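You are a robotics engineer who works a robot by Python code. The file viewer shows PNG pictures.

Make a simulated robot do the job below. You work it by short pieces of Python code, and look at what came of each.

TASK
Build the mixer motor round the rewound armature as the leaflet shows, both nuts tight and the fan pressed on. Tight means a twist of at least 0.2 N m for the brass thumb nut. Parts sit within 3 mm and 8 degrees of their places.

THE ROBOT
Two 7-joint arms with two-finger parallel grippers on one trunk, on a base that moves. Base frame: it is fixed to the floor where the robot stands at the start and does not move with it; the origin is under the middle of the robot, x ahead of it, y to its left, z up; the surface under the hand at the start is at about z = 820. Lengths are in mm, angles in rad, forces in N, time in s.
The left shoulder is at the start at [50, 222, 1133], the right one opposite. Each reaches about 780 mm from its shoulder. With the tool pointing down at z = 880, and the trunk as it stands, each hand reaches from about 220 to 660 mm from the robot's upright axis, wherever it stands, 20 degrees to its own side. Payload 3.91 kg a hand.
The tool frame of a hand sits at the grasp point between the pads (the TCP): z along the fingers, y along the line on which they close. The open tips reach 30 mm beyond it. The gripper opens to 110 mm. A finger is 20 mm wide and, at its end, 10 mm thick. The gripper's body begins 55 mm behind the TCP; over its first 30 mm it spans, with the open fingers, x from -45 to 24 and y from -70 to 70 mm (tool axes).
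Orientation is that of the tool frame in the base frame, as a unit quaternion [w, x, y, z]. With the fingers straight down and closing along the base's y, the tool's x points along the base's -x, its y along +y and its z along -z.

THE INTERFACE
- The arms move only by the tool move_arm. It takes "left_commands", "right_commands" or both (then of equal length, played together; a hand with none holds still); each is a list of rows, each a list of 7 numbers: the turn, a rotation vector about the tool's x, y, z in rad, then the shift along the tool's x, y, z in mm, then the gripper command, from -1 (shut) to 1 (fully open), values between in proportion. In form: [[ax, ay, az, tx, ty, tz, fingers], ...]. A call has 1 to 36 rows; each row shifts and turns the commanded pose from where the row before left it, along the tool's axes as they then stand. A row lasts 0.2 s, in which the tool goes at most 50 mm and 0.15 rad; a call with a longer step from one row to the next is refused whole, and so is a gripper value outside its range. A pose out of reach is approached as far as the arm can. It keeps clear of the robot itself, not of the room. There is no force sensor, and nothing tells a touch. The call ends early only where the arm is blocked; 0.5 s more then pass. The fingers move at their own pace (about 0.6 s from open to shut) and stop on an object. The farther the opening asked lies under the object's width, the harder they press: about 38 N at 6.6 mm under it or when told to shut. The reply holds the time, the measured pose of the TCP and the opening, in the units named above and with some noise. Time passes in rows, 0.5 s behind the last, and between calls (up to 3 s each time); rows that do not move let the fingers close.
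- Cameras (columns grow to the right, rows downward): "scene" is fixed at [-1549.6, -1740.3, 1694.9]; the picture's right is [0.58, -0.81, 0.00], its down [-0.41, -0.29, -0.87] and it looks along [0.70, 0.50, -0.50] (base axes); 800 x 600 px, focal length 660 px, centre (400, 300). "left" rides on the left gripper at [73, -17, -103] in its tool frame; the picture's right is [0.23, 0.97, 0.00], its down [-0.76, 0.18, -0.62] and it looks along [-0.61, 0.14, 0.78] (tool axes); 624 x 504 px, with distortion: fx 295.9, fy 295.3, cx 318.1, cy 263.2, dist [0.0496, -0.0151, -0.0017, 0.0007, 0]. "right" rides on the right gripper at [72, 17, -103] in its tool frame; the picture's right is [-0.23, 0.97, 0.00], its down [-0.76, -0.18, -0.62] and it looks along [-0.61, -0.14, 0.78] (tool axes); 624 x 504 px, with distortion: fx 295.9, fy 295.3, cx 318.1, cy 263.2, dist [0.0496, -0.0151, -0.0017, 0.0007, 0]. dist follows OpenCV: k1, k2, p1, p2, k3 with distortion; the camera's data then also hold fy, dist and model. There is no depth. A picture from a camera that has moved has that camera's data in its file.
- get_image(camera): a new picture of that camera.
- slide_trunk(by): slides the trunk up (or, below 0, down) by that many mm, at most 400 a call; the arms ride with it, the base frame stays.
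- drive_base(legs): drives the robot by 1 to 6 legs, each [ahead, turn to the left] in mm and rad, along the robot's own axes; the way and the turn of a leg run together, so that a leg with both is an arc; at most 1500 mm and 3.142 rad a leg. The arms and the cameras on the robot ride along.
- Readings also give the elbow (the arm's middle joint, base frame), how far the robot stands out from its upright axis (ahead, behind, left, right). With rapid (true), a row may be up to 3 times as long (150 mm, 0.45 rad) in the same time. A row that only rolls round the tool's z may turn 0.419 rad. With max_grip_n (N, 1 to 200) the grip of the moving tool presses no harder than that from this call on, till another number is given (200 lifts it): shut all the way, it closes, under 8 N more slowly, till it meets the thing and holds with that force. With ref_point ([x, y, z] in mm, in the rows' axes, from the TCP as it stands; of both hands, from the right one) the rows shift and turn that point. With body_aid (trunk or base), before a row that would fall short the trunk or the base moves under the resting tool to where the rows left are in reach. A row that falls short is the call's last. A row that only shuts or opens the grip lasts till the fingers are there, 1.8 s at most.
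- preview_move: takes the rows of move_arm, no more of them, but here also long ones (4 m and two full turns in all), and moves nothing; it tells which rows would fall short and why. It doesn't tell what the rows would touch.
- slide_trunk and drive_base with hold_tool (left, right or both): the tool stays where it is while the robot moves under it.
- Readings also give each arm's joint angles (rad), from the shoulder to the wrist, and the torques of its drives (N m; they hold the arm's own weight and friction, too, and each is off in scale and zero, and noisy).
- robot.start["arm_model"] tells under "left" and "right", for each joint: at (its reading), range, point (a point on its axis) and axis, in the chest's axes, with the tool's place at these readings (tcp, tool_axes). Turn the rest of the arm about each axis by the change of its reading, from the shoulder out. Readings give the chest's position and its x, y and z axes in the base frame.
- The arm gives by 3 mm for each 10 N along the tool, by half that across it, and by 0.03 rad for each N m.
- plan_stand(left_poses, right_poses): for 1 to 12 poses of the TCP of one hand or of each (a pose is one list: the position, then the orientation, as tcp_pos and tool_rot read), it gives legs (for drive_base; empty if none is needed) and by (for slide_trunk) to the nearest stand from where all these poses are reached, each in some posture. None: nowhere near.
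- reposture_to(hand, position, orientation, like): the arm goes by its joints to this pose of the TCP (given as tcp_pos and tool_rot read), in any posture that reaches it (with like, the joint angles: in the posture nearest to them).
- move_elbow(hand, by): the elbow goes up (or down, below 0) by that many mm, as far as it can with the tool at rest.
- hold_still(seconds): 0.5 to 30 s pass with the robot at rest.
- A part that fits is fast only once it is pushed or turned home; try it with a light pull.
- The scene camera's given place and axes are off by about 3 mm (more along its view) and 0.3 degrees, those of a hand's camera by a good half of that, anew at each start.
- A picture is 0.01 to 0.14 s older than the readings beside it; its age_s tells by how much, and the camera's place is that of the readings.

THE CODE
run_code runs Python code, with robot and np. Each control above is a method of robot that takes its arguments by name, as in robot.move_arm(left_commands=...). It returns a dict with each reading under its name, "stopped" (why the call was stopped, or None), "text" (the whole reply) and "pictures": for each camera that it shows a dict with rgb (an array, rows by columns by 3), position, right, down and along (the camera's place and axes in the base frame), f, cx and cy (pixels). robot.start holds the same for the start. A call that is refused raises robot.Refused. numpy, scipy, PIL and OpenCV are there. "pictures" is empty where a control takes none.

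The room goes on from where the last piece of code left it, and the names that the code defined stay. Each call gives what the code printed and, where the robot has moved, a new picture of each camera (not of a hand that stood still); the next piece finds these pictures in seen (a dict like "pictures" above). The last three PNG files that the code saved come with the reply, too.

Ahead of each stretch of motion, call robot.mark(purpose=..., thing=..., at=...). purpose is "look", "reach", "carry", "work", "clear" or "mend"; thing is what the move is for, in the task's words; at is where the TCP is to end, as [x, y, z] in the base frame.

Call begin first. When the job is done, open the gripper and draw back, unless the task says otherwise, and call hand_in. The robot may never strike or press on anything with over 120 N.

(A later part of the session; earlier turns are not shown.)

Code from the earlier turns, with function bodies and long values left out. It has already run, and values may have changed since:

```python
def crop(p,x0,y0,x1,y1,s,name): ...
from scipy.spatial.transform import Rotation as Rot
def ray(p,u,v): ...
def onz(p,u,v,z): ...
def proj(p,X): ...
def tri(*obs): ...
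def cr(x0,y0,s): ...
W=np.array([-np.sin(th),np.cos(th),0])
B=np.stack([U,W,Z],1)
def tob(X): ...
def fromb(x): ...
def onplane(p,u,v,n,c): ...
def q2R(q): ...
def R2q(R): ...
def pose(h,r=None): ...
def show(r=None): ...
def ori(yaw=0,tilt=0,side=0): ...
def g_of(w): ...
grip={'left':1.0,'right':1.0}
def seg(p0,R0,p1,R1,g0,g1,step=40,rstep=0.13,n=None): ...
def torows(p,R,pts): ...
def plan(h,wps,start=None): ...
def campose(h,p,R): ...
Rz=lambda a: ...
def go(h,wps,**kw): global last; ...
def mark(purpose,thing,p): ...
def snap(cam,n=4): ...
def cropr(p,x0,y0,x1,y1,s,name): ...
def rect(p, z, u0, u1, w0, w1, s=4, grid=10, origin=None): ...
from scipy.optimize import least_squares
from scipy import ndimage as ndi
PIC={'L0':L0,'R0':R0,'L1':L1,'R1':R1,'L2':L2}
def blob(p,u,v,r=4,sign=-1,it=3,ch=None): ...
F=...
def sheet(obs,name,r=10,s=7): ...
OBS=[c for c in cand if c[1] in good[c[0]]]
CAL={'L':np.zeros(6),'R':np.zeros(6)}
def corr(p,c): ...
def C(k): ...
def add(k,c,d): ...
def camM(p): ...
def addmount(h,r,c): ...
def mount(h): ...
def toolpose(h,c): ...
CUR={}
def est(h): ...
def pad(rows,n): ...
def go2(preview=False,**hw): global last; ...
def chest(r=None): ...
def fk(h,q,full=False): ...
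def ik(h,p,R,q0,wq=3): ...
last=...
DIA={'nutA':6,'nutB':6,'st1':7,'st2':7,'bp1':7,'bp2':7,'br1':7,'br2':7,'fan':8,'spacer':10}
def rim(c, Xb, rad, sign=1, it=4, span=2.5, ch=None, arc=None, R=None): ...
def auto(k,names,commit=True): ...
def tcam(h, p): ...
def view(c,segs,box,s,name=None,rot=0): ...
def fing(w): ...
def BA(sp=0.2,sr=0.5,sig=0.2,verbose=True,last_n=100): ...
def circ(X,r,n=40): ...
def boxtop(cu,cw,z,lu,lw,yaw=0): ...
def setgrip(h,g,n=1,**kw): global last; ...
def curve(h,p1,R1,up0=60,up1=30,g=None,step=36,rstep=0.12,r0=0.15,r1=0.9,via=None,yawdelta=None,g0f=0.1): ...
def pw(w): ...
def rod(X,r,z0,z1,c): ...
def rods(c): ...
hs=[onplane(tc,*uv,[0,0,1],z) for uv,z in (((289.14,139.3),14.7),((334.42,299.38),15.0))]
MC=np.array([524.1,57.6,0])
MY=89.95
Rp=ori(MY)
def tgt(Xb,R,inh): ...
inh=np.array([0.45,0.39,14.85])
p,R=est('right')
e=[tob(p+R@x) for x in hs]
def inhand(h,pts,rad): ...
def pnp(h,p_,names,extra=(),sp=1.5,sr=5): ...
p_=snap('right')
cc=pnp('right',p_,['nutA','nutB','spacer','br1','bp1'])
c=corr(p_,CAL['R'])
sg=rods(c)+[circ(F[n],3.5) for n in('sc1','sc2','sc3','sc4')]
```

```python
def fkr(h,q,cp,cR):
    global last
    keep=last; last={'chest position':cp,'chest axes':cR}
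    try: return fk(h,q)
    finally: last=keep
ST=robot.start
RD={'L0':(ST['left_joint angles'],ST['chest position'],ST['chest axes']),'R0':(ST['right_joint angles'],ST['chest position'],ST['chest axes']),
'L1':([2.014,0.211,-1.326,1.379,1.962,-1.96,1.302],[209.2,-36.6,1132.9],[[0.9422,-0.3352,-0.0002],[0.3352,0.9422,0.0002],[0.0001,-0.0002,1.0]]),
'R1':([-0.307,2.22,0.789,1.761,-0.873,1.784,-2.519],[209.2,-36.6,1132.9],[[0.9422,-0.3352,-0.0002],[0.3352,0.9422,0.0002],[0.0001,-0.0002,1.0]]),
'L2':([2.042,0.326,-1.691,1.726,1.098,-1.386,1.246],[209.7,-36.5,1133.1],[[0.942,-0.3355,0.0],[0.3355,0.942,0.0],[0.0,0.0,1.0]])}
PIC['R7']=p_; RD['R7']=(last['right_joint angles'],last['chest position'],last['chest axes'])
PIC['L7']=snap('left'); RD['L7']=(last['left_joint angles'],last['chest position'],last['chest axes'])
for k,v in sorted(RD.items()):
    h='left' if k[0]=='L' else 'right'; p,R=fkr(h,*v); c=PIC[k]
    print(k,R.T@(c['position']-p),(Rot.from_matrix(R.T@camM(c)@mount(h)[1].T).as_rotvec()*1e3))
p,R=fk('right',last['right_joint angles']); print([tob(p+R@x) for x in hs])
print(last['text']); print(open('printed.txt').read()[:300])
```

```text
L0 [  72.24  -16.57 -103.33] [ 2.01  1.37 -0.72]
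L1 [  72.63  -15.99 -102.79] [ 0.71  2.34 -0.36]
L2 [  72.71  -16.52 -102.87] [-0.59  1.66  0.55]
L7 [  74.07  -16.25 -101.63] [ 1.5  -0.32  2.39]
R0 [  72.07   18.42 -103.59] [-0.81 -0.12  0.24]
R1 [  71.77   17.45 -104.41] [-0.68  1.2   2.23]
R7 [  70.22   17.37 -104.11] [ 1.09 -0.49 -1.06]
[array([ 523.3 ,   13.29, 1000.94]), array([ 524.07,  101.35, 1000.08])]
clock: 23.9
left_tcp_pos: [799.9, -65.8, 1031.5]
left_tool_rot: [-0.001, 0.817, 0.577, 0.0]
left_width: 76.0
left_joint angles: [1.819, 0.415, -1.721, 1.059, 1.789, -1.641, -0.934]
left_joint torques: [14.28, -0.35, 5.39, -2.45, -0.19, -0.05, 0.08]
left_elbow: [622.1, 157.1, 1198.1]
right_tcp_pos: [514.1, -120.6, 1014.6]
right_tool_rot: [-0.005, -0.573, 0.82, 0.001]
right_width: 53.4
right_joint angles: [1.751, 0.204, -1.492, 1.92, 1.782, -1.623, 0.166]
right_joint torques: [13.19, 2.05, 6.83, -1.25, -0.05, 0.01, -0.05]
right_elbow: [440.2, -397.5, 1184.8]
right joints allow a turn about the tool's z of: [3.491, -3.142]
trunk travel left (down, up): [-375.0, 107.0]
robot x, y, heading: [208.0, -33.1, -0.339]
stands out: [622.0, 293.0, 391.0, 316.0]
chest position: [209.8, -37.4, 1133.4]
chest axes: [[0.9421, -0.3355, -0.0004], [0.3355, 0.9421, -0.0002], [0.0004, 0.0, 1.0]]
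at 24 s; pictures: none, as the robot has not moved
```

```python
LOG=[]
def fused(h,r,c):
    p1,R1_=pose(h,r); p2,R2=fkr(h,r[h+'_joint angles'],r['chest position'],r['chest axes']); p3,R3=toolpose(h,c)
    return 0.25*p1+0.5*p2+0.25*p3, Rot.from_matrix(np.array([R1_,R2,R3])).mean([0.2,0.5,0.3]).as_matrix()
def est(h):
    CUR[h]=robot.get_image(camera=h)['pictures'][h]
    return fused(h,last,CUR[h])
def report(h):
    pm,Rm=est(h); addmount(h,last,CUR[h]); p2,R2=fk(h,last[h+'_joint angles'])
    LOG.append((h,{k:v for k,v in last.items() if k!='pictures'},{k:v for k,v in CUR[h].items() if k!='rgb'}))
    Rb=B.T@Rm
    print(h,'at',tob(pm),'fk',tob(p2),'yaw %.2f'%np.degrees(np.arctan2(-Rb[1,0],-Rb[0,0])),'lean',(Rb[:2,2]*57.3),'width',last[h+'_width'],'tq',np.array(last[h+'_joint torques']),'chz',last['chest position'][2],'stop',last['stopped'])
    return pm,Rm
def go2(preview=False,**hw):
    global last
    kw={k:hw.pop(k) for k in list(hw) if k not in('left','right')}
    pl={h:plan(h,w,est(h)) for h,w in hw.items()}
    n=max(len(v[0]) for v in pl.values())
    cmd={h+'_commands':pad(v[0],n) for h,v in pl.items()}
    t=robot.preview_move(**cmd)['text']
    if preview or 'every row' not in t: print(n,'rows;',t); return False
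    last=robot.move_arm(**cmd,**kw)
    for h,(rows,(p,R,g)) in pl.items():
        grip[h]=g; pm,Rm=report(h)
        print('   n',len(rows),'err',tob(pm-p),'rot',np.degrees(tob(Rot.from_matrix(Rm@R.T).as_rotvec())),'q',np.array(last[h+'_joint angles']))
    return True
def rel(h,*steps,**kw):
    # steps: (d_uwz, n) or (d_uwz, n, yaw_deg) or (d_uwz, n, yaw_deg, g)
    p,R=est(h); x=tob(p); w=[]
    for s in steps:
        x=x+np.array(s[0],float); R=Rz(s[2] if len(s)>2 else 0)@R
        w.append(dict(p=x,R=R,n=s[1],**({'g':s[3]} if len(s)>3 else {})))
    return go2(**{h:w},**kw)
def take(k,n=3):
    # picture whose camera place is the fused tool pose
    h='left' if k[0]=='L' else 'right'; c=snap(h,n); p,R=fused(h,last,c); t,Rm=mount(h)
    c['raw']=(c['position'],camM(c)); c['position']=p+R@t; c['right'],c['down'],c['along']=(R@Rm).T; c['tool']=(p,R); PIC[k]=c; return C(k)
report('right')
rel('right',((0,0,-52),5),((0,0,-8),2))
rel('right',((0,0,-4),2))
```

```text
right at [ 524.25   58.56 1015.27] fk [ 524.15   57.86 1015.35] yaw 89.51 lean [-0.31 -0.36] width 53.4 tq [13.19  2.05  6.83 -1.25 -0.05  0.01 -0.05] chz 1133.4 stop None
right at [524.14  59.21 954.96] fk [524.06  58.64 954.95] yaw 89.72 lean [-0.28 -0.19] width 53.4 tq [12.74  1.04  6.47 -0.94 -0.17  0.19 -0.05] chz 1134.7 stop None
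   n 7 err [-0.13  0.67 -0.28] rot [ 0.17 -0.04  0.21] q [ 1.65  0.2  -1.61  1.95  1.64 -1.53  0.18]
right at [524.3   59.17 952.4 ] fk [524.04  59.14 952.97] yaw 89.73 lean [-0.23 -0.01] width 53.4 tq [11.59  0.99  5.35 -0.61 -0.37  0.16  0.04] chz 1134.8 stop None
   n 2 err [0.19 0.01 1.43] rot [ 0.19 -0.04  0.01] q [ 1.64  0.2  -1.61  1.95  1.63 -1.52  0.18]
at 26 s; pictures: scene, right
```

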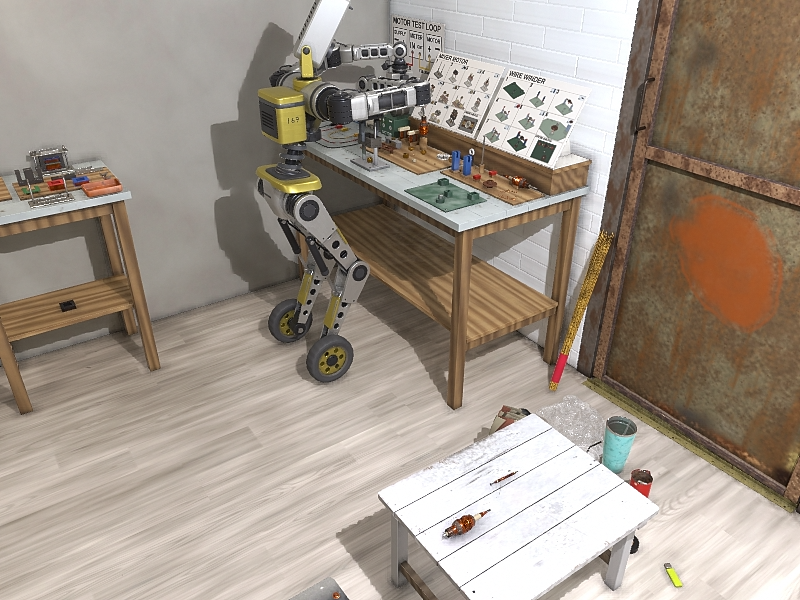

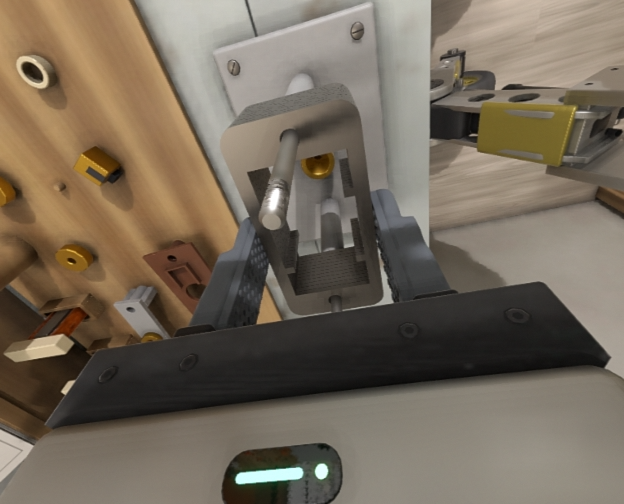

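```python
take('R8')
wait=(590,-115,1075)
mark('clear','stator frame',wait)
setgrip('right',g_of(72))
go2(right=curve('right',wait,ori(105,35),up0=130,up1=0,r0=0.35,r1=1.0,g=1.0,g0f=0.3))
```

```text
width 71.9 at [524.57  58.87 950.54] tq [11.21  0.02  4.33 -0.69 -0.03 -0.03  0.02]
right at [ 589.04 -115.19 1076.23] fk [ 588.48 -115.75 1075.9 ] yaw 104.85 lean [-8.59 31.42] width 109.6 tq [10.91  0.63  4.33 -0.31  0.26  0.34  0.05] chz 1135.3 stop None
   n 11 err [-0.96 -0.19  1.23] rot [-0.4   0.11 -0.01] q [ 1.48  0.97 -1.12  1.9   2.11 -1.54 -0.82]
at 29 s; pictures: scene, right
```

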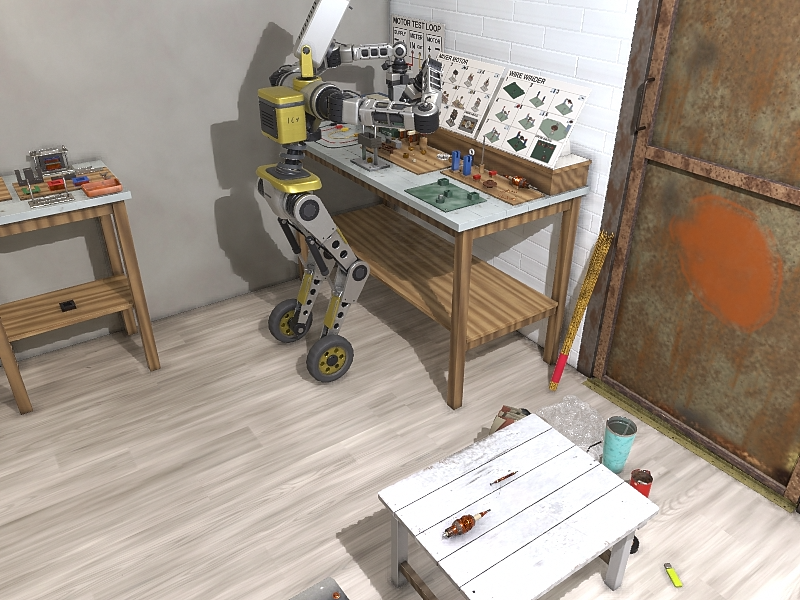

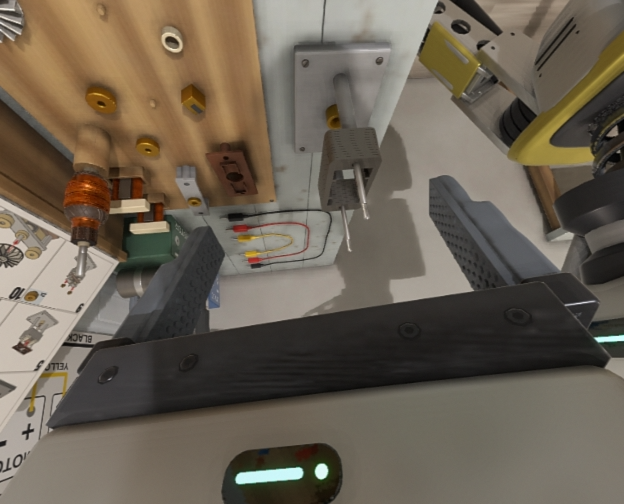

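```python
take('R9');take('L9')
auto('R9',['nutA','nutB','spacer']); auto('R8',['nutA','spacer','br1','bp1'])
crop(PIC['R9'],50,110,200,310,6,'a.png'); crop(PIC['L9'],300,85,420,235,8,'b.png'); crop(PIC['L9'],370,0,624,200,4,'c.png')
```

```text
R9 nutA [758.87  96.93 840.24] dia 6.13 0.15
R9 nutB [771.79  26.11 840.09] dia 6.52 0.1
R9 spacer [681.37 -29.72 833.93] dia 11.1 0.1
R8 nutA [758.94  96.34 840.24] dia 6.62 0.1
R8 spacer [681.98 -30.63 833.93] dia 11.13 0.1
R8 br1 [732.06 153.15 854.41] dia 7.48 0.09
R8 bp1 [667.2  110.62 846.58] dia 7.45 0.11
at 29 s; pictures: a.png, b.png, c.png
```

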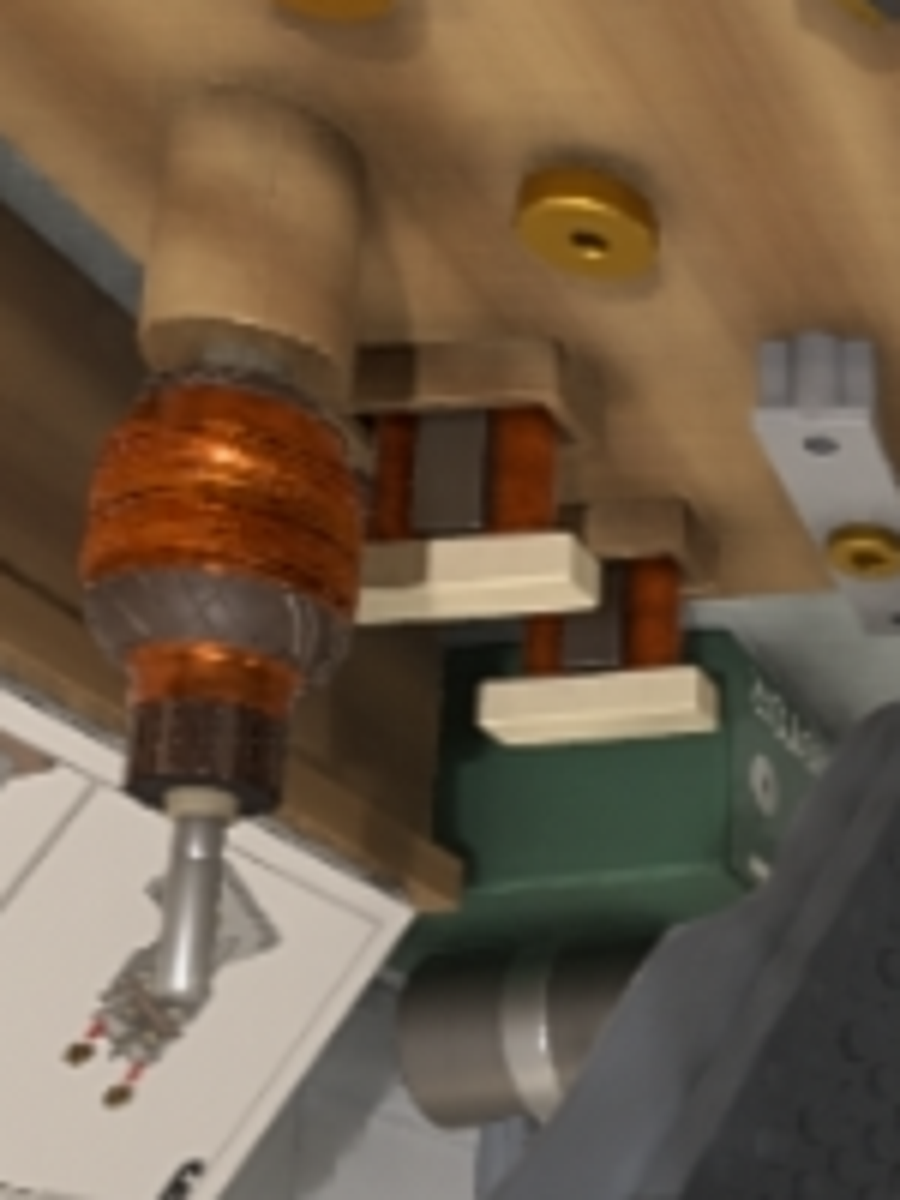

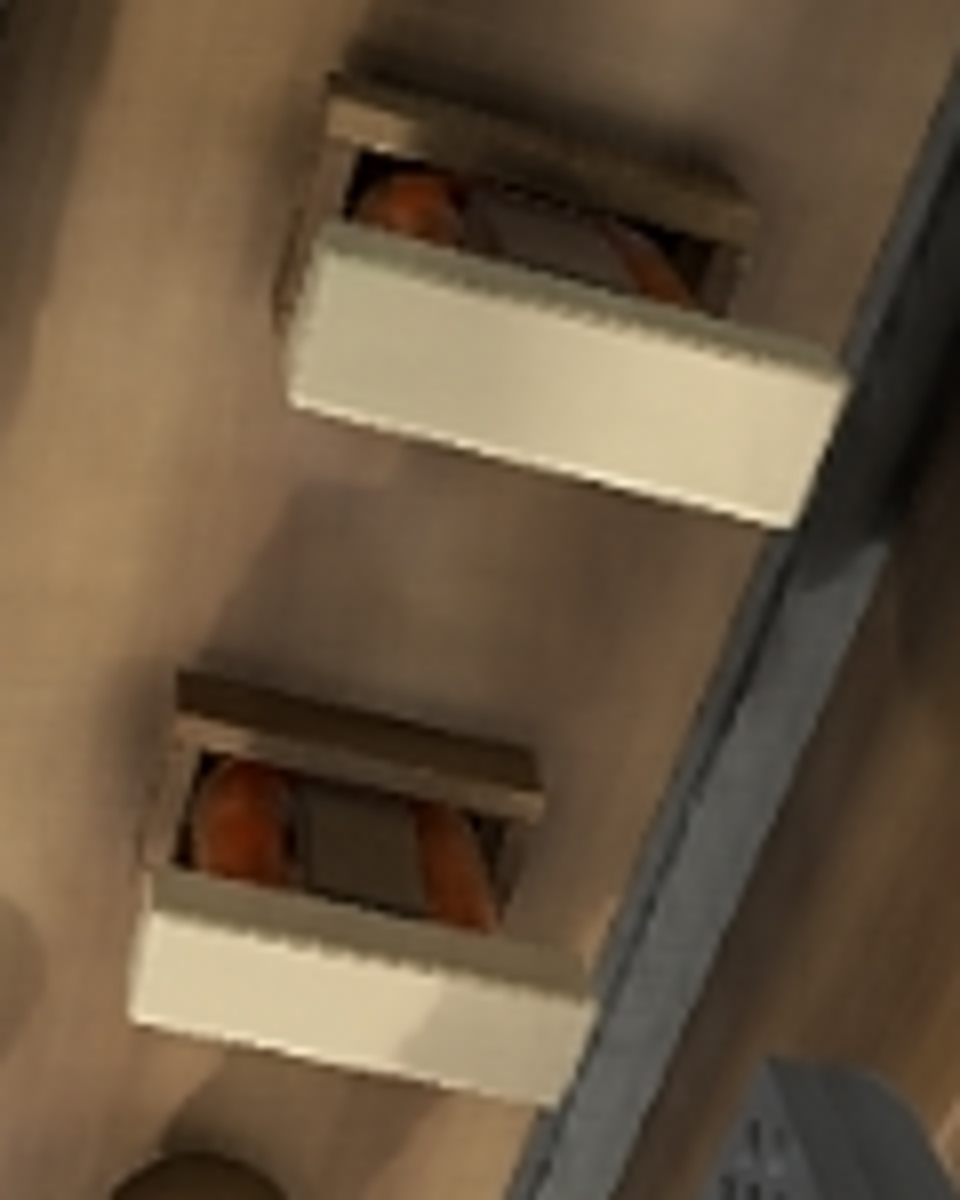

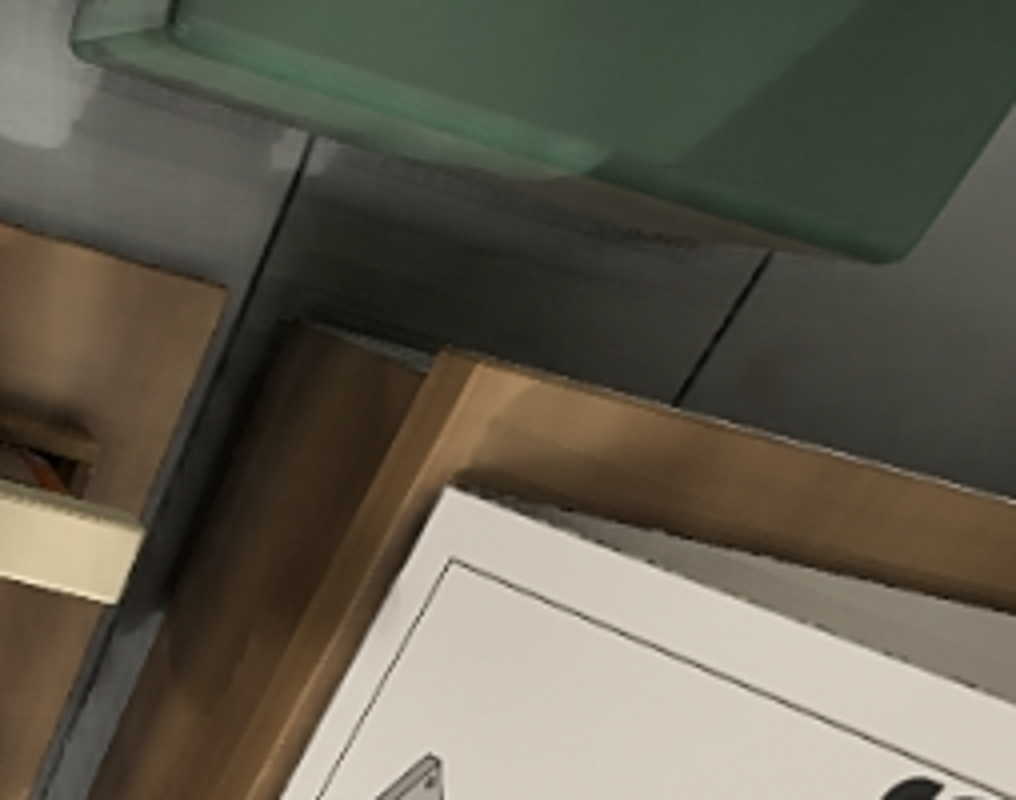

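```python
add('L9',cr(300,85,8),dict(c2np=(322,252),c2nm=(290,404),c2fp=(846,385),c2fm=(793,527),c1np=(152,910),c1nm=(130,1022),c1fp=(594,1005),c1fm=(560,1105)))
add('L1',cr(320,180,10),dict(c1nm=(308,578),c1np=(387,590),c1fm=(222,830),c1fp=(298,838),c2nm=(710,660),c2np=(787,672),c2fm=(597,903),c2fp=(672,912)))
add('R9',cr(50,110,6),dict(c1nm=(573,575),c2nm=(695,700),c2fm=(478,718),atip=(183,992)))
OBS.append(('L2','atip',357.6,29.3))
for n in F:
    if n[:2] in('c1','c2'): F[n]=np.array([812,190,880.])
F['atip']=np.array([810,80,1008.])
auto('L9',['nutA','nutB','bp2','br1','br2'])
BA(sp=0.5,sr=1.3,sig=0.25,last_n=3)
a=cr(370,0,4);b=cr(50,110,6)
print('riser corner',tob(tri((C('L9'),*a(445,348)),(C('R9'),*b(463,862)))[0]),'leaflet corner',tob(tri((C('L9'),*a(447,487)),(C('R9'),*b(412,912)))[0]))
print('green top',tob(tri((C('L9'),*a(170,35)),(C('R9'),*b(730,868)))[0]),'green foot',tob(onz(C('L9'),*a(75,55),820)))
for w in (340,360): print('motor top',tob(onplane(C('R9'),*b(480,1125),W,w)))
```

```text
L9 nutA [759.52  94.41 840.24] dia 6.91 0.1
L9 nutB [771.95  23.82 840.09] dia 6.78 0.1
L9 bp2 [661.48 196.63 846.36] dia 7.65 0.09
L9 br1 [732.85 151.67 854.41] dia 7.68 0.09
L9 br2 [739.13 239.18 854.36] dia 7.91 0.1
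atip [ 815.4    81.5  1002.64] sd [1.88 0.93 0.87]
bp1 [667.55 109.74 846.02] sd [0.37 0.41 0.66]
bp2 [661.18 197.19 845.59] sd [0.43 0.41 0.68]
br1 [732.48 152.37 853.54] sd [0.38 0.39 0.59]
br2 [738.8  239.79 853.47] sd [0.44 0.45 0.79]
bush [523.27  56.83 845.7 ] sd [0.36 0.38 0.71]
c1fm [832.96 164.59 890.95] sd [ 9.67 25.42  4.75]
c1fp [836.36 166.   890.84] sd [1.29 2.17 3.06]
c1nm [789.48 155.88 878.38] sd [2.45 4.97 5.23]
c1np [790.16 160.46 879.96] sd [3.25 1.45 4.31]
c2fm [839.88 217.65 886.33] sd [0.57 0.52 0.93]
c2fp [832.07 228.9  883.07] sd [10.04  3.25  3.96]
c2nm [787.13 217.19 883.65] sd [0.47 0.5  0.92]
c2np [791.43 216.58 871.09] sd [ 8.17 27.42 20.6 ]
fan [810.97 -61.67 837.13] sd [0.89 0.46 1.35]
nutA [759.3   95.24 839.45] sd [0.38 0.39 0.61]
nutB [772.04  24.68 839.19] sd [0.39 0.4  0.62]
sc1 [484.23  -6.53 831.23] sd [0.35 0.36 0.73]
sc2 [484.71 120.72 830.91] sd [0.42 0.42 0.67]
sc3 [561.7   -6.93 830.75] sd [0.33 0.34 0.73]
sc4 [562.3  120.18 830.47] sd [0.37 0.38 0.66]
shL [523.37 101.45 901.72] sd [0.34 0.39 0.77]
shR [523.35  13.32 902.01] sd [0.33 0.32 0.63]
spacer [681.68 -31.63 834.  ] sd [0.33 0.33 0.57]
st1 [ 659.68 -118.58  862.13] sd [0.38 0.33 0.74]
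st2 [743.41 -93.4  862.07] sd [0.58 0.37 0.9 ]
tipL [523.83 100.97 997.78] sd [0.32 0.34 0.58]
calL [ 0.11 -0.7  -0.49  3.05  0.38 -0.13] [0.31 0.37 0.54 1.41 1.27 1.34]
calR [ 0.87 -3.34 -0.33  3.21 -0.69 -0.54] [0.32 0.31 0.46 1.28 1.12 1.11]
L1 d [ 0.09 -0.32  0.34  0.91 -0.52  0.39] rms 2.57 [('c1nm', [3.4, -0.1]), ('c1np', [-1.9, 0.0]), ('c1fm', [9.9, 0.2]), ('c1fp', [2.5, 1.0]), ('c2nm', [-0.9, -0.8]), ('c2np', [-11.3, -4.2]), ('c2fp', [-0.5, -4.6])]
L9 d [-0.12 -0.83  0.63  0.94  0.31 -0.61] rms 5.34 [('c2np', [0.2, 16.5]), ('c2fp', [-10.9, 0.1]), ('c1np', [4.0, -0.4]), ('c1nm', [4.9, -10.9]), ('c1fp', [-0.3, -1.8]), ('c1fm', [-0.1, -13.7])]
R4 d [-0.3  -0.98 -0.54  0.95 -0.2  -0.2 ] rms 0.9 [('st1', [0.0, 1.6]), ('st2', [0.0, 1.3]), ('spacer', [-0.1, 0.9])]
R8 d [ 0.05 -0.18 -0.14  0.41 -1.8   0.32] rms 0.12 []
R9 d [-0.06 -0.23 -0.3   1.39 -1.57 -0.72] rms 0.88 [('c1nm', [-0.1, -1.9]), ('c2fm', [0.5, 0.9]), ('atip', [-2.4, 0.3])]
fingers [-0.9  2.1  0.2  1.5  0.2  0.4 -0.6 -0.1  2.1  1.2 -2.4  0.7  1.9  0.9 -0.3 -0.1]
riser corner [870.28 271.68 903.32] leaflet corner [872.67 254.9  923.57]
green top [809.03 298.07 901.77] green foot [811.53 297.38 820.  ]
motor top [895.59 340.   962.61]
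motor top [905.8 360.  957.2]
at 29 s; pictures: none, as the robot has not moved
```

```python
def init(*names):
    for n in names:
        o=[(C(k),u,v) for k,m,u,v in OBS if m==n]
        if len(o)>1: X,e=tri(*o); F[n]=tob(X); print(n,F[n],e)
init(*[n for n in F if n[:2] in('c1','c2')],'atip')
BA(sp=0.5,sr=1.3,sig=0.25,last_n=0,verbose=False)
BA(sp=0.5,sr=1.3,sig=0.25,last_n=20)
```

```text
c2np [786.12 231.17 887.83] [0.22, 0.22]
c2nm [786.72 217.67 886.2 ] [0.78, 1.04, 1.14]
c2fp [838.81 231.4  888.89] [0.29, 0.29]
c2fm [840.01 217.75 886.68] [0.67, 1.27, 1.23]
c1np [786.   161.66 887.02] [0.14, 0.14]
c1nm [785.77 148.05 887.57] [1.13, 0.41, 1.43]
c1fp [838.36 162.29 888.31] [0.33, 0.33]
c1fm [839.08 148.85 888.75] [0.09, 0.09]
atip [ 812.51   80.52 1004.71] [1.55, 1.55]
calL [-0.05 -0.47 -1.58  1.6   0.76  0.99] [0.3  0.32 0.48 1.3  1.22 1.27]
calR [ 0.8  -3.29 -1.34  0.63 -0.46 -0.65] [0.34 0.28 0.44 1.16 1.09 1.06]
L0 d [ 0.03 -0.22 -0.1  -0.12 -0.17 -0.28] rms 0.14 []
L1 d [-0.07 -0.06  0.17  0.51 -0.49  0.75] rms 0.14 []
L2 d [ 0.06 -0.42 -0.33  0.87  0.13 -0.01] rms 0.04 []
L3 d [-0.23  0.06  0.1  -0.34  0.25 -0.21] rms 0.12 []
L9 d [ 0.25 -0.37 -0.3   0.43  0.45  0.2 ] rms 0.11 []
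R0 d [-0.01  0.14  0.24 -0.74 -0.05  0.37] rms 0.17 []
R1 d [ 0.36 -0.08 -0.1   0.21  1.67 -0.3 ] rms 0.09 []
R3 d [ 0.46 -0.22  0.25  0.3   0.04  0.19] rms 0.07 []
R4 d [-0.16 -0.21 -0.21  0.22 -0.07 -0.19] rms 0.03 []
R6 d [-0.07  0.44 -0.55  0.55  0.07  0.6 ] rms 0.13 []
R8 d [-0.38 -0.   -0.25  0.03 -0.99  0.19] rms 0.07 []
R9 d [-0.15  0.03 -0.93 -0.62 -0.85 -0.67] rms 0.22 []
fingers [ 0.2  1.3 -0.2  0.2  0.7  0.2 -0.9 -0.5  3.2 -0.2 -3.5 -0.2  2.4  0.5 -0.8 -0.4]
atip [ 813.47   80.69 1004.79] sd [0.83 0.73 0.63]
bp1 [668.04 110.08 846.99] sd [0.36 0.4  0.62]
bp2 [661.65 197.49 846.7 ] sd [0.41 0.39 0.62]
br1 [732.92 152.61 854.85] sd [0.37 0.37 0.54]
br2 [739.34 240.05 854.62] sd [0.43 0.43 0.72]
bush [523.63  57.15 846.23] sd [0.35 0.37 0.68]
c1fm [839.78 148.93 888.81] sd [0.54 0.52 0.81]
c1fp [839.18 162.37 888.41] sd [0.54 0.52 0.84]
c1nm [786.65 148.2  888.41] sd [0.46 0.44 0.59]
c1np [786.48 161.88 887.15] sd [0.45 0.47 0.76]
c2fm [840.68 217.79 887.56] sd [0.53 0.48 0.71]
c2fp [839.7  231.8  888.92] sd [0.58 0.49 0.95]
c2nm [787.4  217.83 887.32] sd [0.45 0.45 0.69]
c2np [786.68 231.65 887.99] sd [0.47 0.46 0.85]
fan [811.33 -61.57 838.59] sd [0.88 0.45 1.31]
nutA [759.68  95.47 840.86] sd [0.37 0.37 0.55]
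nutB [772.39  24.86 840.64] sd [0.38 0.39 0.56]
sc1 [484.55  -6.31 831.7 ] sd [0.34 0.35 0.7 ]
sc2 [485.13 121.05 831.31] sd [0.41 0.4  0.64]
sc3 [562.09  -6.71 831.39] sd [0.32 0.33 0.69]
sc4 [562.79 120.57 831.13] sd [0.36 0.36 0.62]
shL [523.7  101.84 902.14] sd [0.34 0.37 0.73]
shR [523.58  13.48 902.59] sd [0.32 0.32 0.59]
spacer [681.98 -31.44 835.02] sd [0.32 0.32 0.54]
st1 [ 659.84 -118.48  862.86] sd [0.35 0.34 0.7 ]
st2 [743.86 -93.24 862.71] sd [0.54 0.37 0.72]
tipL [523.99 101.19 998.5 ] sd [0.31 0.33 0.55]
calL [-0.05 -0.47 -1.58  1.6   0.76  0.99] [0.3  0.32 0.48 1.3  1.22 1.27]
calR [ 0.8  -3.29 -1.34  0.63 -0.46 -0.65] [0.34 0.28 0.44 1.16 1.09 1.06]
L0 d [ 0.03 -0.22 -0.1  -0.12 -0.17 -0.28] rms 0.14 []
L1 d [-0.07 -0.06  0.17  0.51 -0.49  0.75] rms 0.14 []
L2 d [ 0.06 -0.42 -0.33  0.87  0.13 -0.01] rms 0.04 []
L3 d [-0.23  0.06  0.1  -0.34  0.25 -0.21] rms 0.12 []
L9 d [ 0.25 -0.37 -0.3   0.43  0.45  0.2 ] rms 0.11 []
R0 d [-0.01  0.14  0.24 -0.74 -0.05  0.37] rms 0.17 []
R1 d [ 0.36 -0.08 -0.1   0.21  1.67 -0.3 ] rms 0.09 []
R3 d [ 0.46 -0.22  0.25  0.3   0.04  0.19] rms 0.07 []
R4 d [-0.16 -0.21 -0.21  0.22 -0.07 -0.19] rms 0.03 []
R6 d [-0.07  0.44 -0.55  0.55  0.07  0.6 ] rms 0.13 []
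R8 d [-0.38 -0.   -0.25  0.03 -0.99  0.19] rms 0.07 []
R9 d [-0.15  0.03 -0.93 -0.62 -0.85 -0.67] rms 0.22 []
fingers [ 0.2  1.3 -0.2  0.2  0.7  0.2 -0.9 -0.5  3.2 -0.2 -3.5 -0.2  2.4  0.5 -0.8 -0.4]
at 29 s; pictures: none, as the robot has not moved
```

```python
tc=tcam('left',PIC['L3']); c=cr(150,165,4)
for xy in [(1050,222),(1085,290),(1113,345),(1155,357),(1215,470),(1280,545)]: print(onplane(tc,*c(*xy),[1,0,0],10)-[0,38,0])
for xy in [(300,68),(220,168),(170,172),(110,270),(0,410)]: print(onplane(tc,*c(*xy),[1,0,0],10)+[0,38,0])
def line(u,z,w0=-100,w1=272): return np.array([[u,w,z] for w in np.linspace(w0,w1,30)])@B.T
sg=[(line(870,903),'cyan'),(line(870,920),'red'),(line(875,820),'lime')]
view(C('L9'),sg,(370,60,520,310),4,'a.png'); view(C('R9'),sg,(0,120,150,300),5,'b.png'); view(C('L1'),sg,(150,220,430,320),4.5,'c.png')
```

```text
[10.    8.64 27.01]
[10.    8.89 11.55]
[10.    9.    0.72]
[10.   13.66 -0.09]
[ 10.    13.56 -18.46]
[ 10.    16.2  -27.93]
[10.   -8.03 25.68]
[10.   -9.75  0.81]
[ 10.   -13.61  -1.73]
[ 10.   -13.04 -18.86]
[ 10.   -13.83 -37.77]
at 29 s; pictures: a.png, b.png, c.png
```

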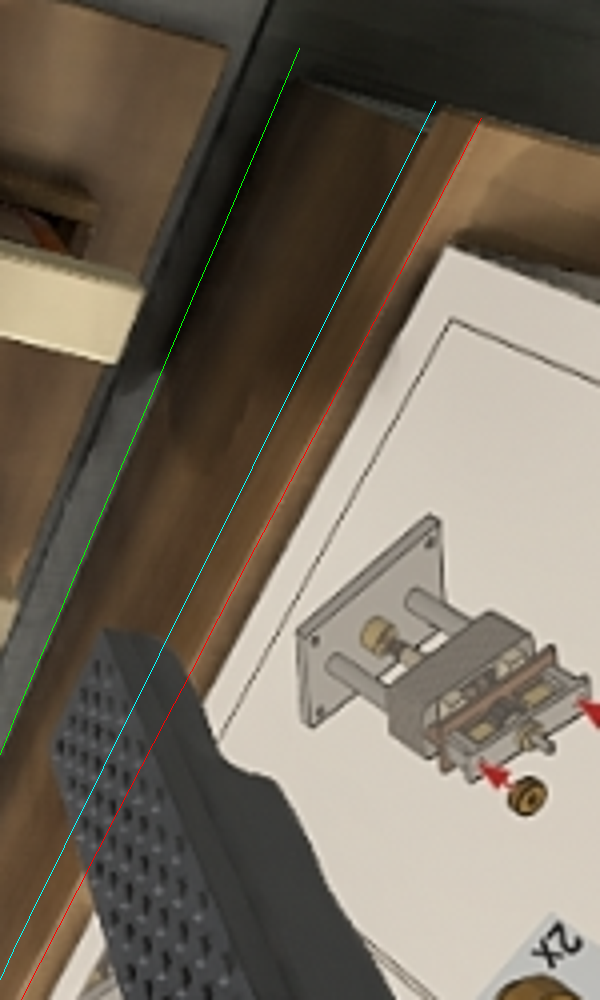

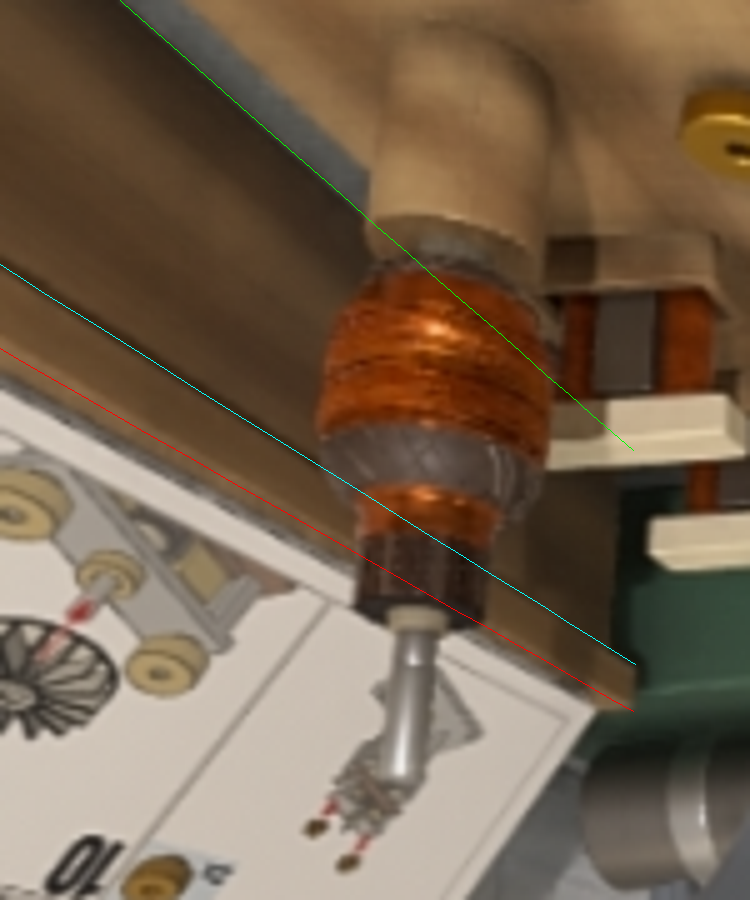

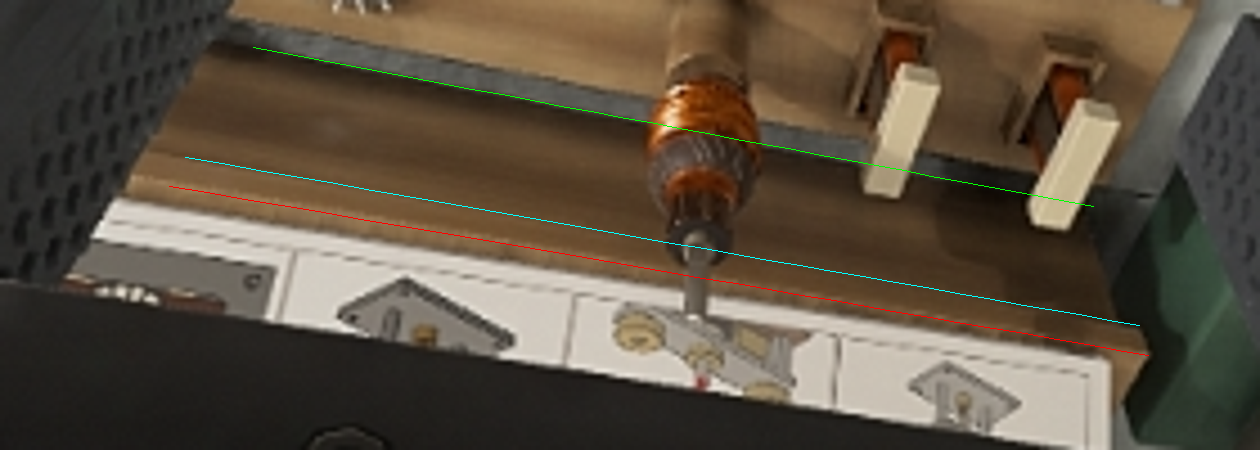

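```python
for xy in [(95,275),(28,350),(543,345),(588,419),(0,385),(624,487)]: print(xy,onplane(tc,*xy,[1,0,0],24))
# leaflet plane from L2 (straight on) and L9 / R9
pts={'nut icon':[('L2',422.7,102.5),('L9',504.5,314)],'digit9':[('L2',509.5,101.5),('L9',606,205)]}
for n,o in pts.items(): X,e=tri(*[(C(k),u,v) for k,u,v in o]); print(n,tob(X),e)
```

```text
(95, 275) [ 24.   -52.56 -57.27]
(28, 350) [ 24.   -52.38 -75.3 ]
(543, 345) [ 24.    53.39 -56.99]
(588, 419) [ 24.    51.16 -75.39]
(0, 385) [ 24.   -51.97 -81.09]
(624, 487) [ 24.    48.72 -87.08]
nut icon [916.13 158.22 998.49] [0.53, 0.53]
digit9 [915.44 241.35 998.8 ] [0.8, 0.8]
at 29 s; pictures: none, as the robot has not moved
```

```python
c2=np.mean([F[n] for n in('c2np','c2nm','c2fp','c2fm')],0); c1=np.mean([F[n] for n in('c1np','c1nm','c1fp','c1fm')],0); print(c1,c2)
gp=np.array([c2[0],c2[1],910.0])
mark('reach','field coil',gp)
go2(left=[dict(p=gp+[-6,-3,70],R=ori(-90),g=g_of(67),n=2),dict(p=gp+[0,0,38],n=1),dict(p=gp+[0,0,12],n=2),dict(p=gp,n=2)])
c=take('L10'); view(c,[boxtop(*c2,53.5,14),boxtop(*c1,53.5,14,0.6)],(200,130,440,320),5,'a.png')
```

```text
[813.02 155.34 888.19] [813.61 224.77 887.95]
left at [813.6  223.56 910.38] fk [812.95 223.15 910.23] yaw -89.94 lean [0.05 0.17] width 67.0 tq [15.49  0.23  3.68 -1.33 -0.18 -0.13  0.09] chz 1135.3 stop None
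   n 7 err [-0.01 -1.2   0.38] rot [ 0.17 -0.05  0.06] q [ 1.57  0.32 -1.73  0.79  1.68 -1.46 -1.11]
at 31 s; pictures: scene, left, a.png
```

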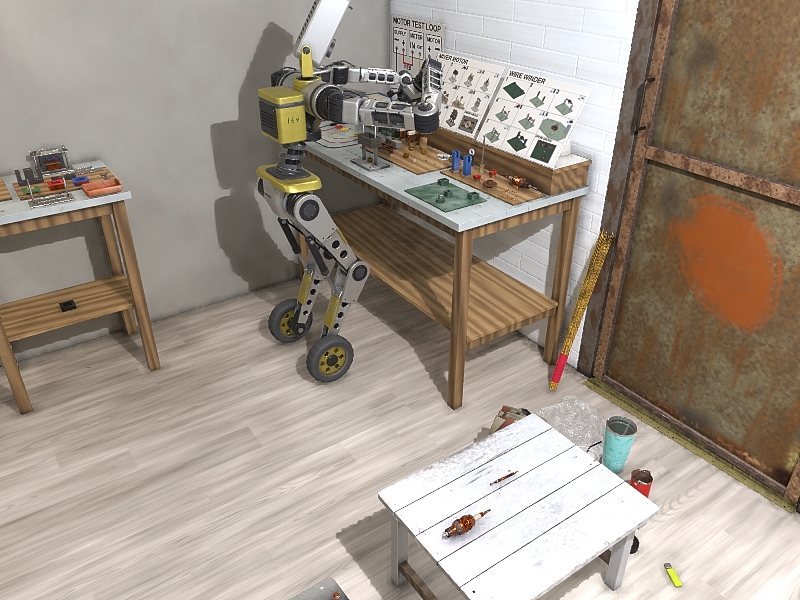

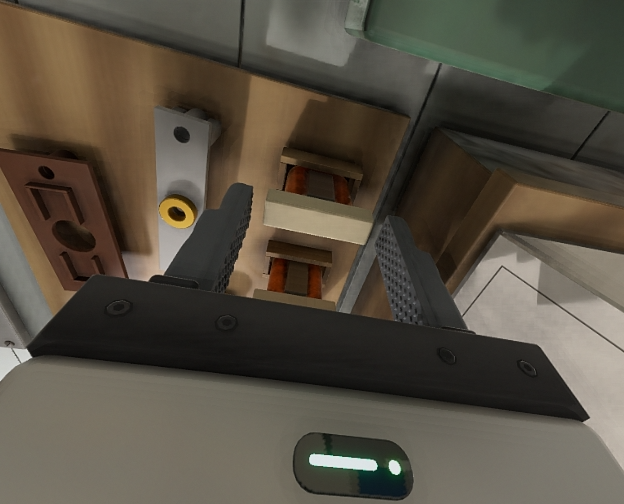

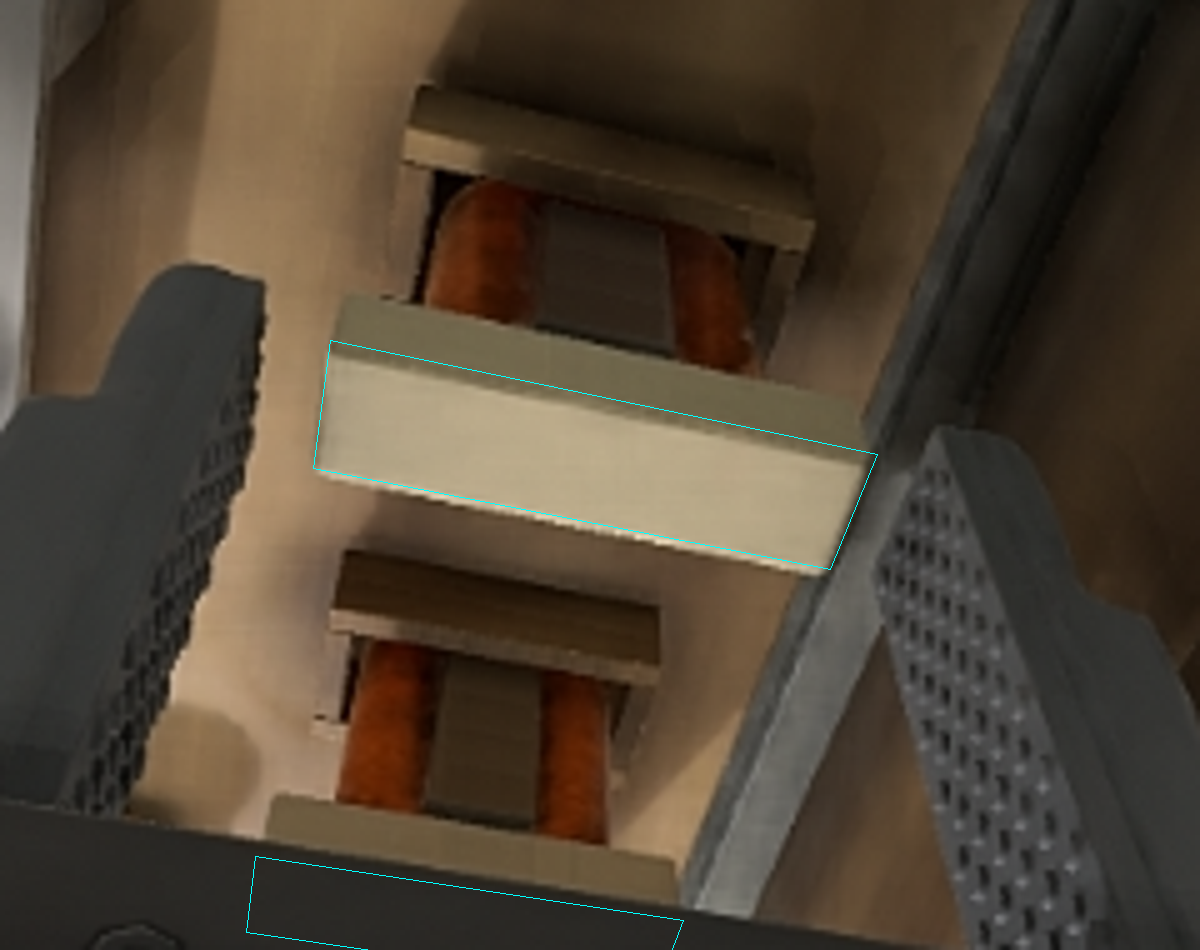

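```python
a=cr(200,130,5)
add('L10',a,dict(c2np=(329,350),c2nm=(315,473),c2fp=(875,463),c2fm=(830,577)))
auto('L10',['br2','bp2'])
BA(sp=0.5,sr=1.3,sig=0.25,last_n=1,verbose=['c2np','c2nm','c2fp','c2fm'])
c=C('L10'); wp=(F['c2np'][1]+F['c2fp'][1])/2
for xy in [(347,293),(853,403),(329,350),(875,463)]: print('bar side',tob(onplane(c,*a(*xy),W,wp)))
for xy in [(545,203),(665,228),(535,325),(675,355)]: print('core',tob(onplane(c,*a(*xy),W,wp)))
for xy in [(428,295),(440,225),(752,365),(735,262)]: print('winding',tob(onplane(c,*a(*xy),W,wp-7)))
for z in (838,840,842): print([tob(onz(c,*a(*xy),z)) for xy in [(407,125),(813,220),(435,170),(785,250)]])
print('foot',[tob(onz(c,*a(*xy),826.5)) for xy in [(420,87),(805,178)]])
```

```text
L10 br2 [739.08 239.16 854.62] dia 7.84 0.1
L10 bp2 [661.5  196.79 846.7 ] dia 7.73 0.08
c2fm [840.55 217.5  888.14] sd [0.43 0.43 0.59]
c2fp [840.19 231.5  888.5 ] sd [0.46 0.45 0.7 ]
c2nm [787.23 217.65 887.81] sd [0.36 0.4  0.56]
c2np [786.9  231.35 888.13] sd [0.37 0.41 0.62]
calL [ 0.17 -0.42 -1.5   1.34  0.14  1.24] [0.29 0.32 0.47 1.26 1.17 1.22]
calR [ 0.78 -3.28 -1.51  0.37 -0.6  -0.46] [0.34 0.28 0.44 1.15 1.05 1.04]
L10 d [ 0.04 -0.44  0.04  0.43 -0.16 -0.18] rms 0.1 []
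R9 d [-0.13  0.08 -0.97 -0.82 -0.62 -0.95] rms 0.24 [('c1nm', [-0.6, 0.1])]
fingers [ 0.2  1.5  0.1  0.3  0.6  0.2 -0.8 -0.5  3.5 -0.3 -3.6 -0.3  2.6  0.4 -0.8 -0.4]
bar side [787.18 231.42 876.93]
bar side [839.67 231.42 877.4 ]
bar side [787.09 231.42 889.35]
bar side [840.17 231.42 889.33]
core [806.31 231.42 842.09]
core [821.06 231.42 841.38]
core [806.02 231.42 875.  ]
core [820.74 231.42 875.  ]
winding [794.78 224.42 858.38]
winding [794.58 224.42 838.38]
winding [832.62 224.42 858.46]
winding [832.91 224.42 829.14]
[array([788.87, 235.24, 838.  ]), array([838.92, 235.14, 838.  ]), array([792.91, 230.78, 838.  ]), array([836.76, 230.75, 838.  ])]
[array([788.96, 235.94, 840.  ]), array([838.44, 235.84, 840.  ]), array([792.95, 231.53, 840.  ]), array([836.3, 231.5, 840. ])]
[array([789.04, 236.64, 842.  ]), array([837.96, 236.54, 842.  ]), array([792.98, 232.28, 842.  ]), array([835.85, 232.25, 842.  ])]
foot [array([789.26, 236.11, 826.5 ]), array([838.93, 236.1 , 826.5 ])]
at 31 s; pictures: none, as the robot has not moved
```

```python
def edgefit(c,segs,x0,model,it=3,span=2.5,prior=None,verbose=True):
    # model(x) -> list of (P0,P1) base-frame segments; segs: sign per segment (+1 brighter to the right of P0->P1 in the picture, 0 any)
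    g=ndi.spline_filter(c['rgb'].astype(float).mean(2),3); x=np.array(x0,float); t=np.linspace(0.08,0.92,14)
    def pts(x): return np.concatenate([proj(c,np.array(a)[None]+t[:,None]*(np.array(b)-np.array(a))[None]) for a,b in model(x)])
    for i in range(it):
        q=pts(x); tq=np.gradient(q.reshape(-1,len(t),2),axis=1).reshape(-1,2); n=np.stack([-tq[:,1],tq[:,0]],1); n/=np.linalg.norm(n,axis=1)[:,None]
        J=np.stack([(pts(x+d)-q)/0.02 for d in np.eye(len(x))*0.02],-1); A=(n[:,:,None]*J).sum(1)
        sp=span if i<it-1 else 1.2; ts=np.arange(-sp,sp+.01,0.1); S_=q[:,None]+ts[None,:,None]*n[:,None]
        f=lambda S_:ndi.map_coordinates(g,[S_[...,1],S_[...,0]],order=3,prefilter=False,mode='nearest')
        dg=f(S_+0.5*n[:,None])-f(S_-0.5*n[:,None]); sg=np.repeat(segs,len(t))[:,None]; dg=np.where(sg==0,np.abs(dg),dg*sg)
        e=ts[dg.argmax(1)]; ok=dg.max(1)>2; w=ok*1.0; Pm=np.diag(0.3/np.array(prior if prior is not None else [50]*len(x),float))
        for _ in range(6):
            dx=np.linalg.lstsq(np.vstack([A*w[:,None],Pm]),np.r_[e*w,Pm@(np.array(x0)-x)],rcond=None)[0]; w=ok/np.sqrt(1+((e-A@dx)/0.3)**2)
        x+=dx
    if verbose: print('fit',x,'res',np.median((e-A@dx).reshape(-1,len(t)),axis=1))
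    return x
def barmodel(x):
    # tool frame: x, y, z(top), yaw ; near-bottom edge, far-top edge, near-top edge
    T=lambda v:np.array([x[0],x[1],x[2]])+Rz(x[3])@np.array(v,float)
    return [(T((7,-24,11.6)),T((7,24,11.6))),(T((-7,-24,0)),T((-7,24,0))),(T((6.6,-24,0)),T((6.6,24,0)))]
setgrip('left',-1)
c=take('L11'); tc=tcam('left',PIC['L11'])
xb=edgefit(tc,[0,0,0],[0.9,0,22,0],barmodel,prior=[3,0.01,0.5,2])
view(tc,[list(s) for s in barmodel(xb)],(240,130,410,270),6,'a.png')
```

```text
width 53.1 at [813.77 223.23 910.69] tq [15.23 -0.33  4.24 -1.61 -0.21 -0.08  0.16]
fit [ 0.88 -0.   21.74  0.28] res [-0.88  0.    0.67]
at 32 s; pictures: scene, left, a.png
```

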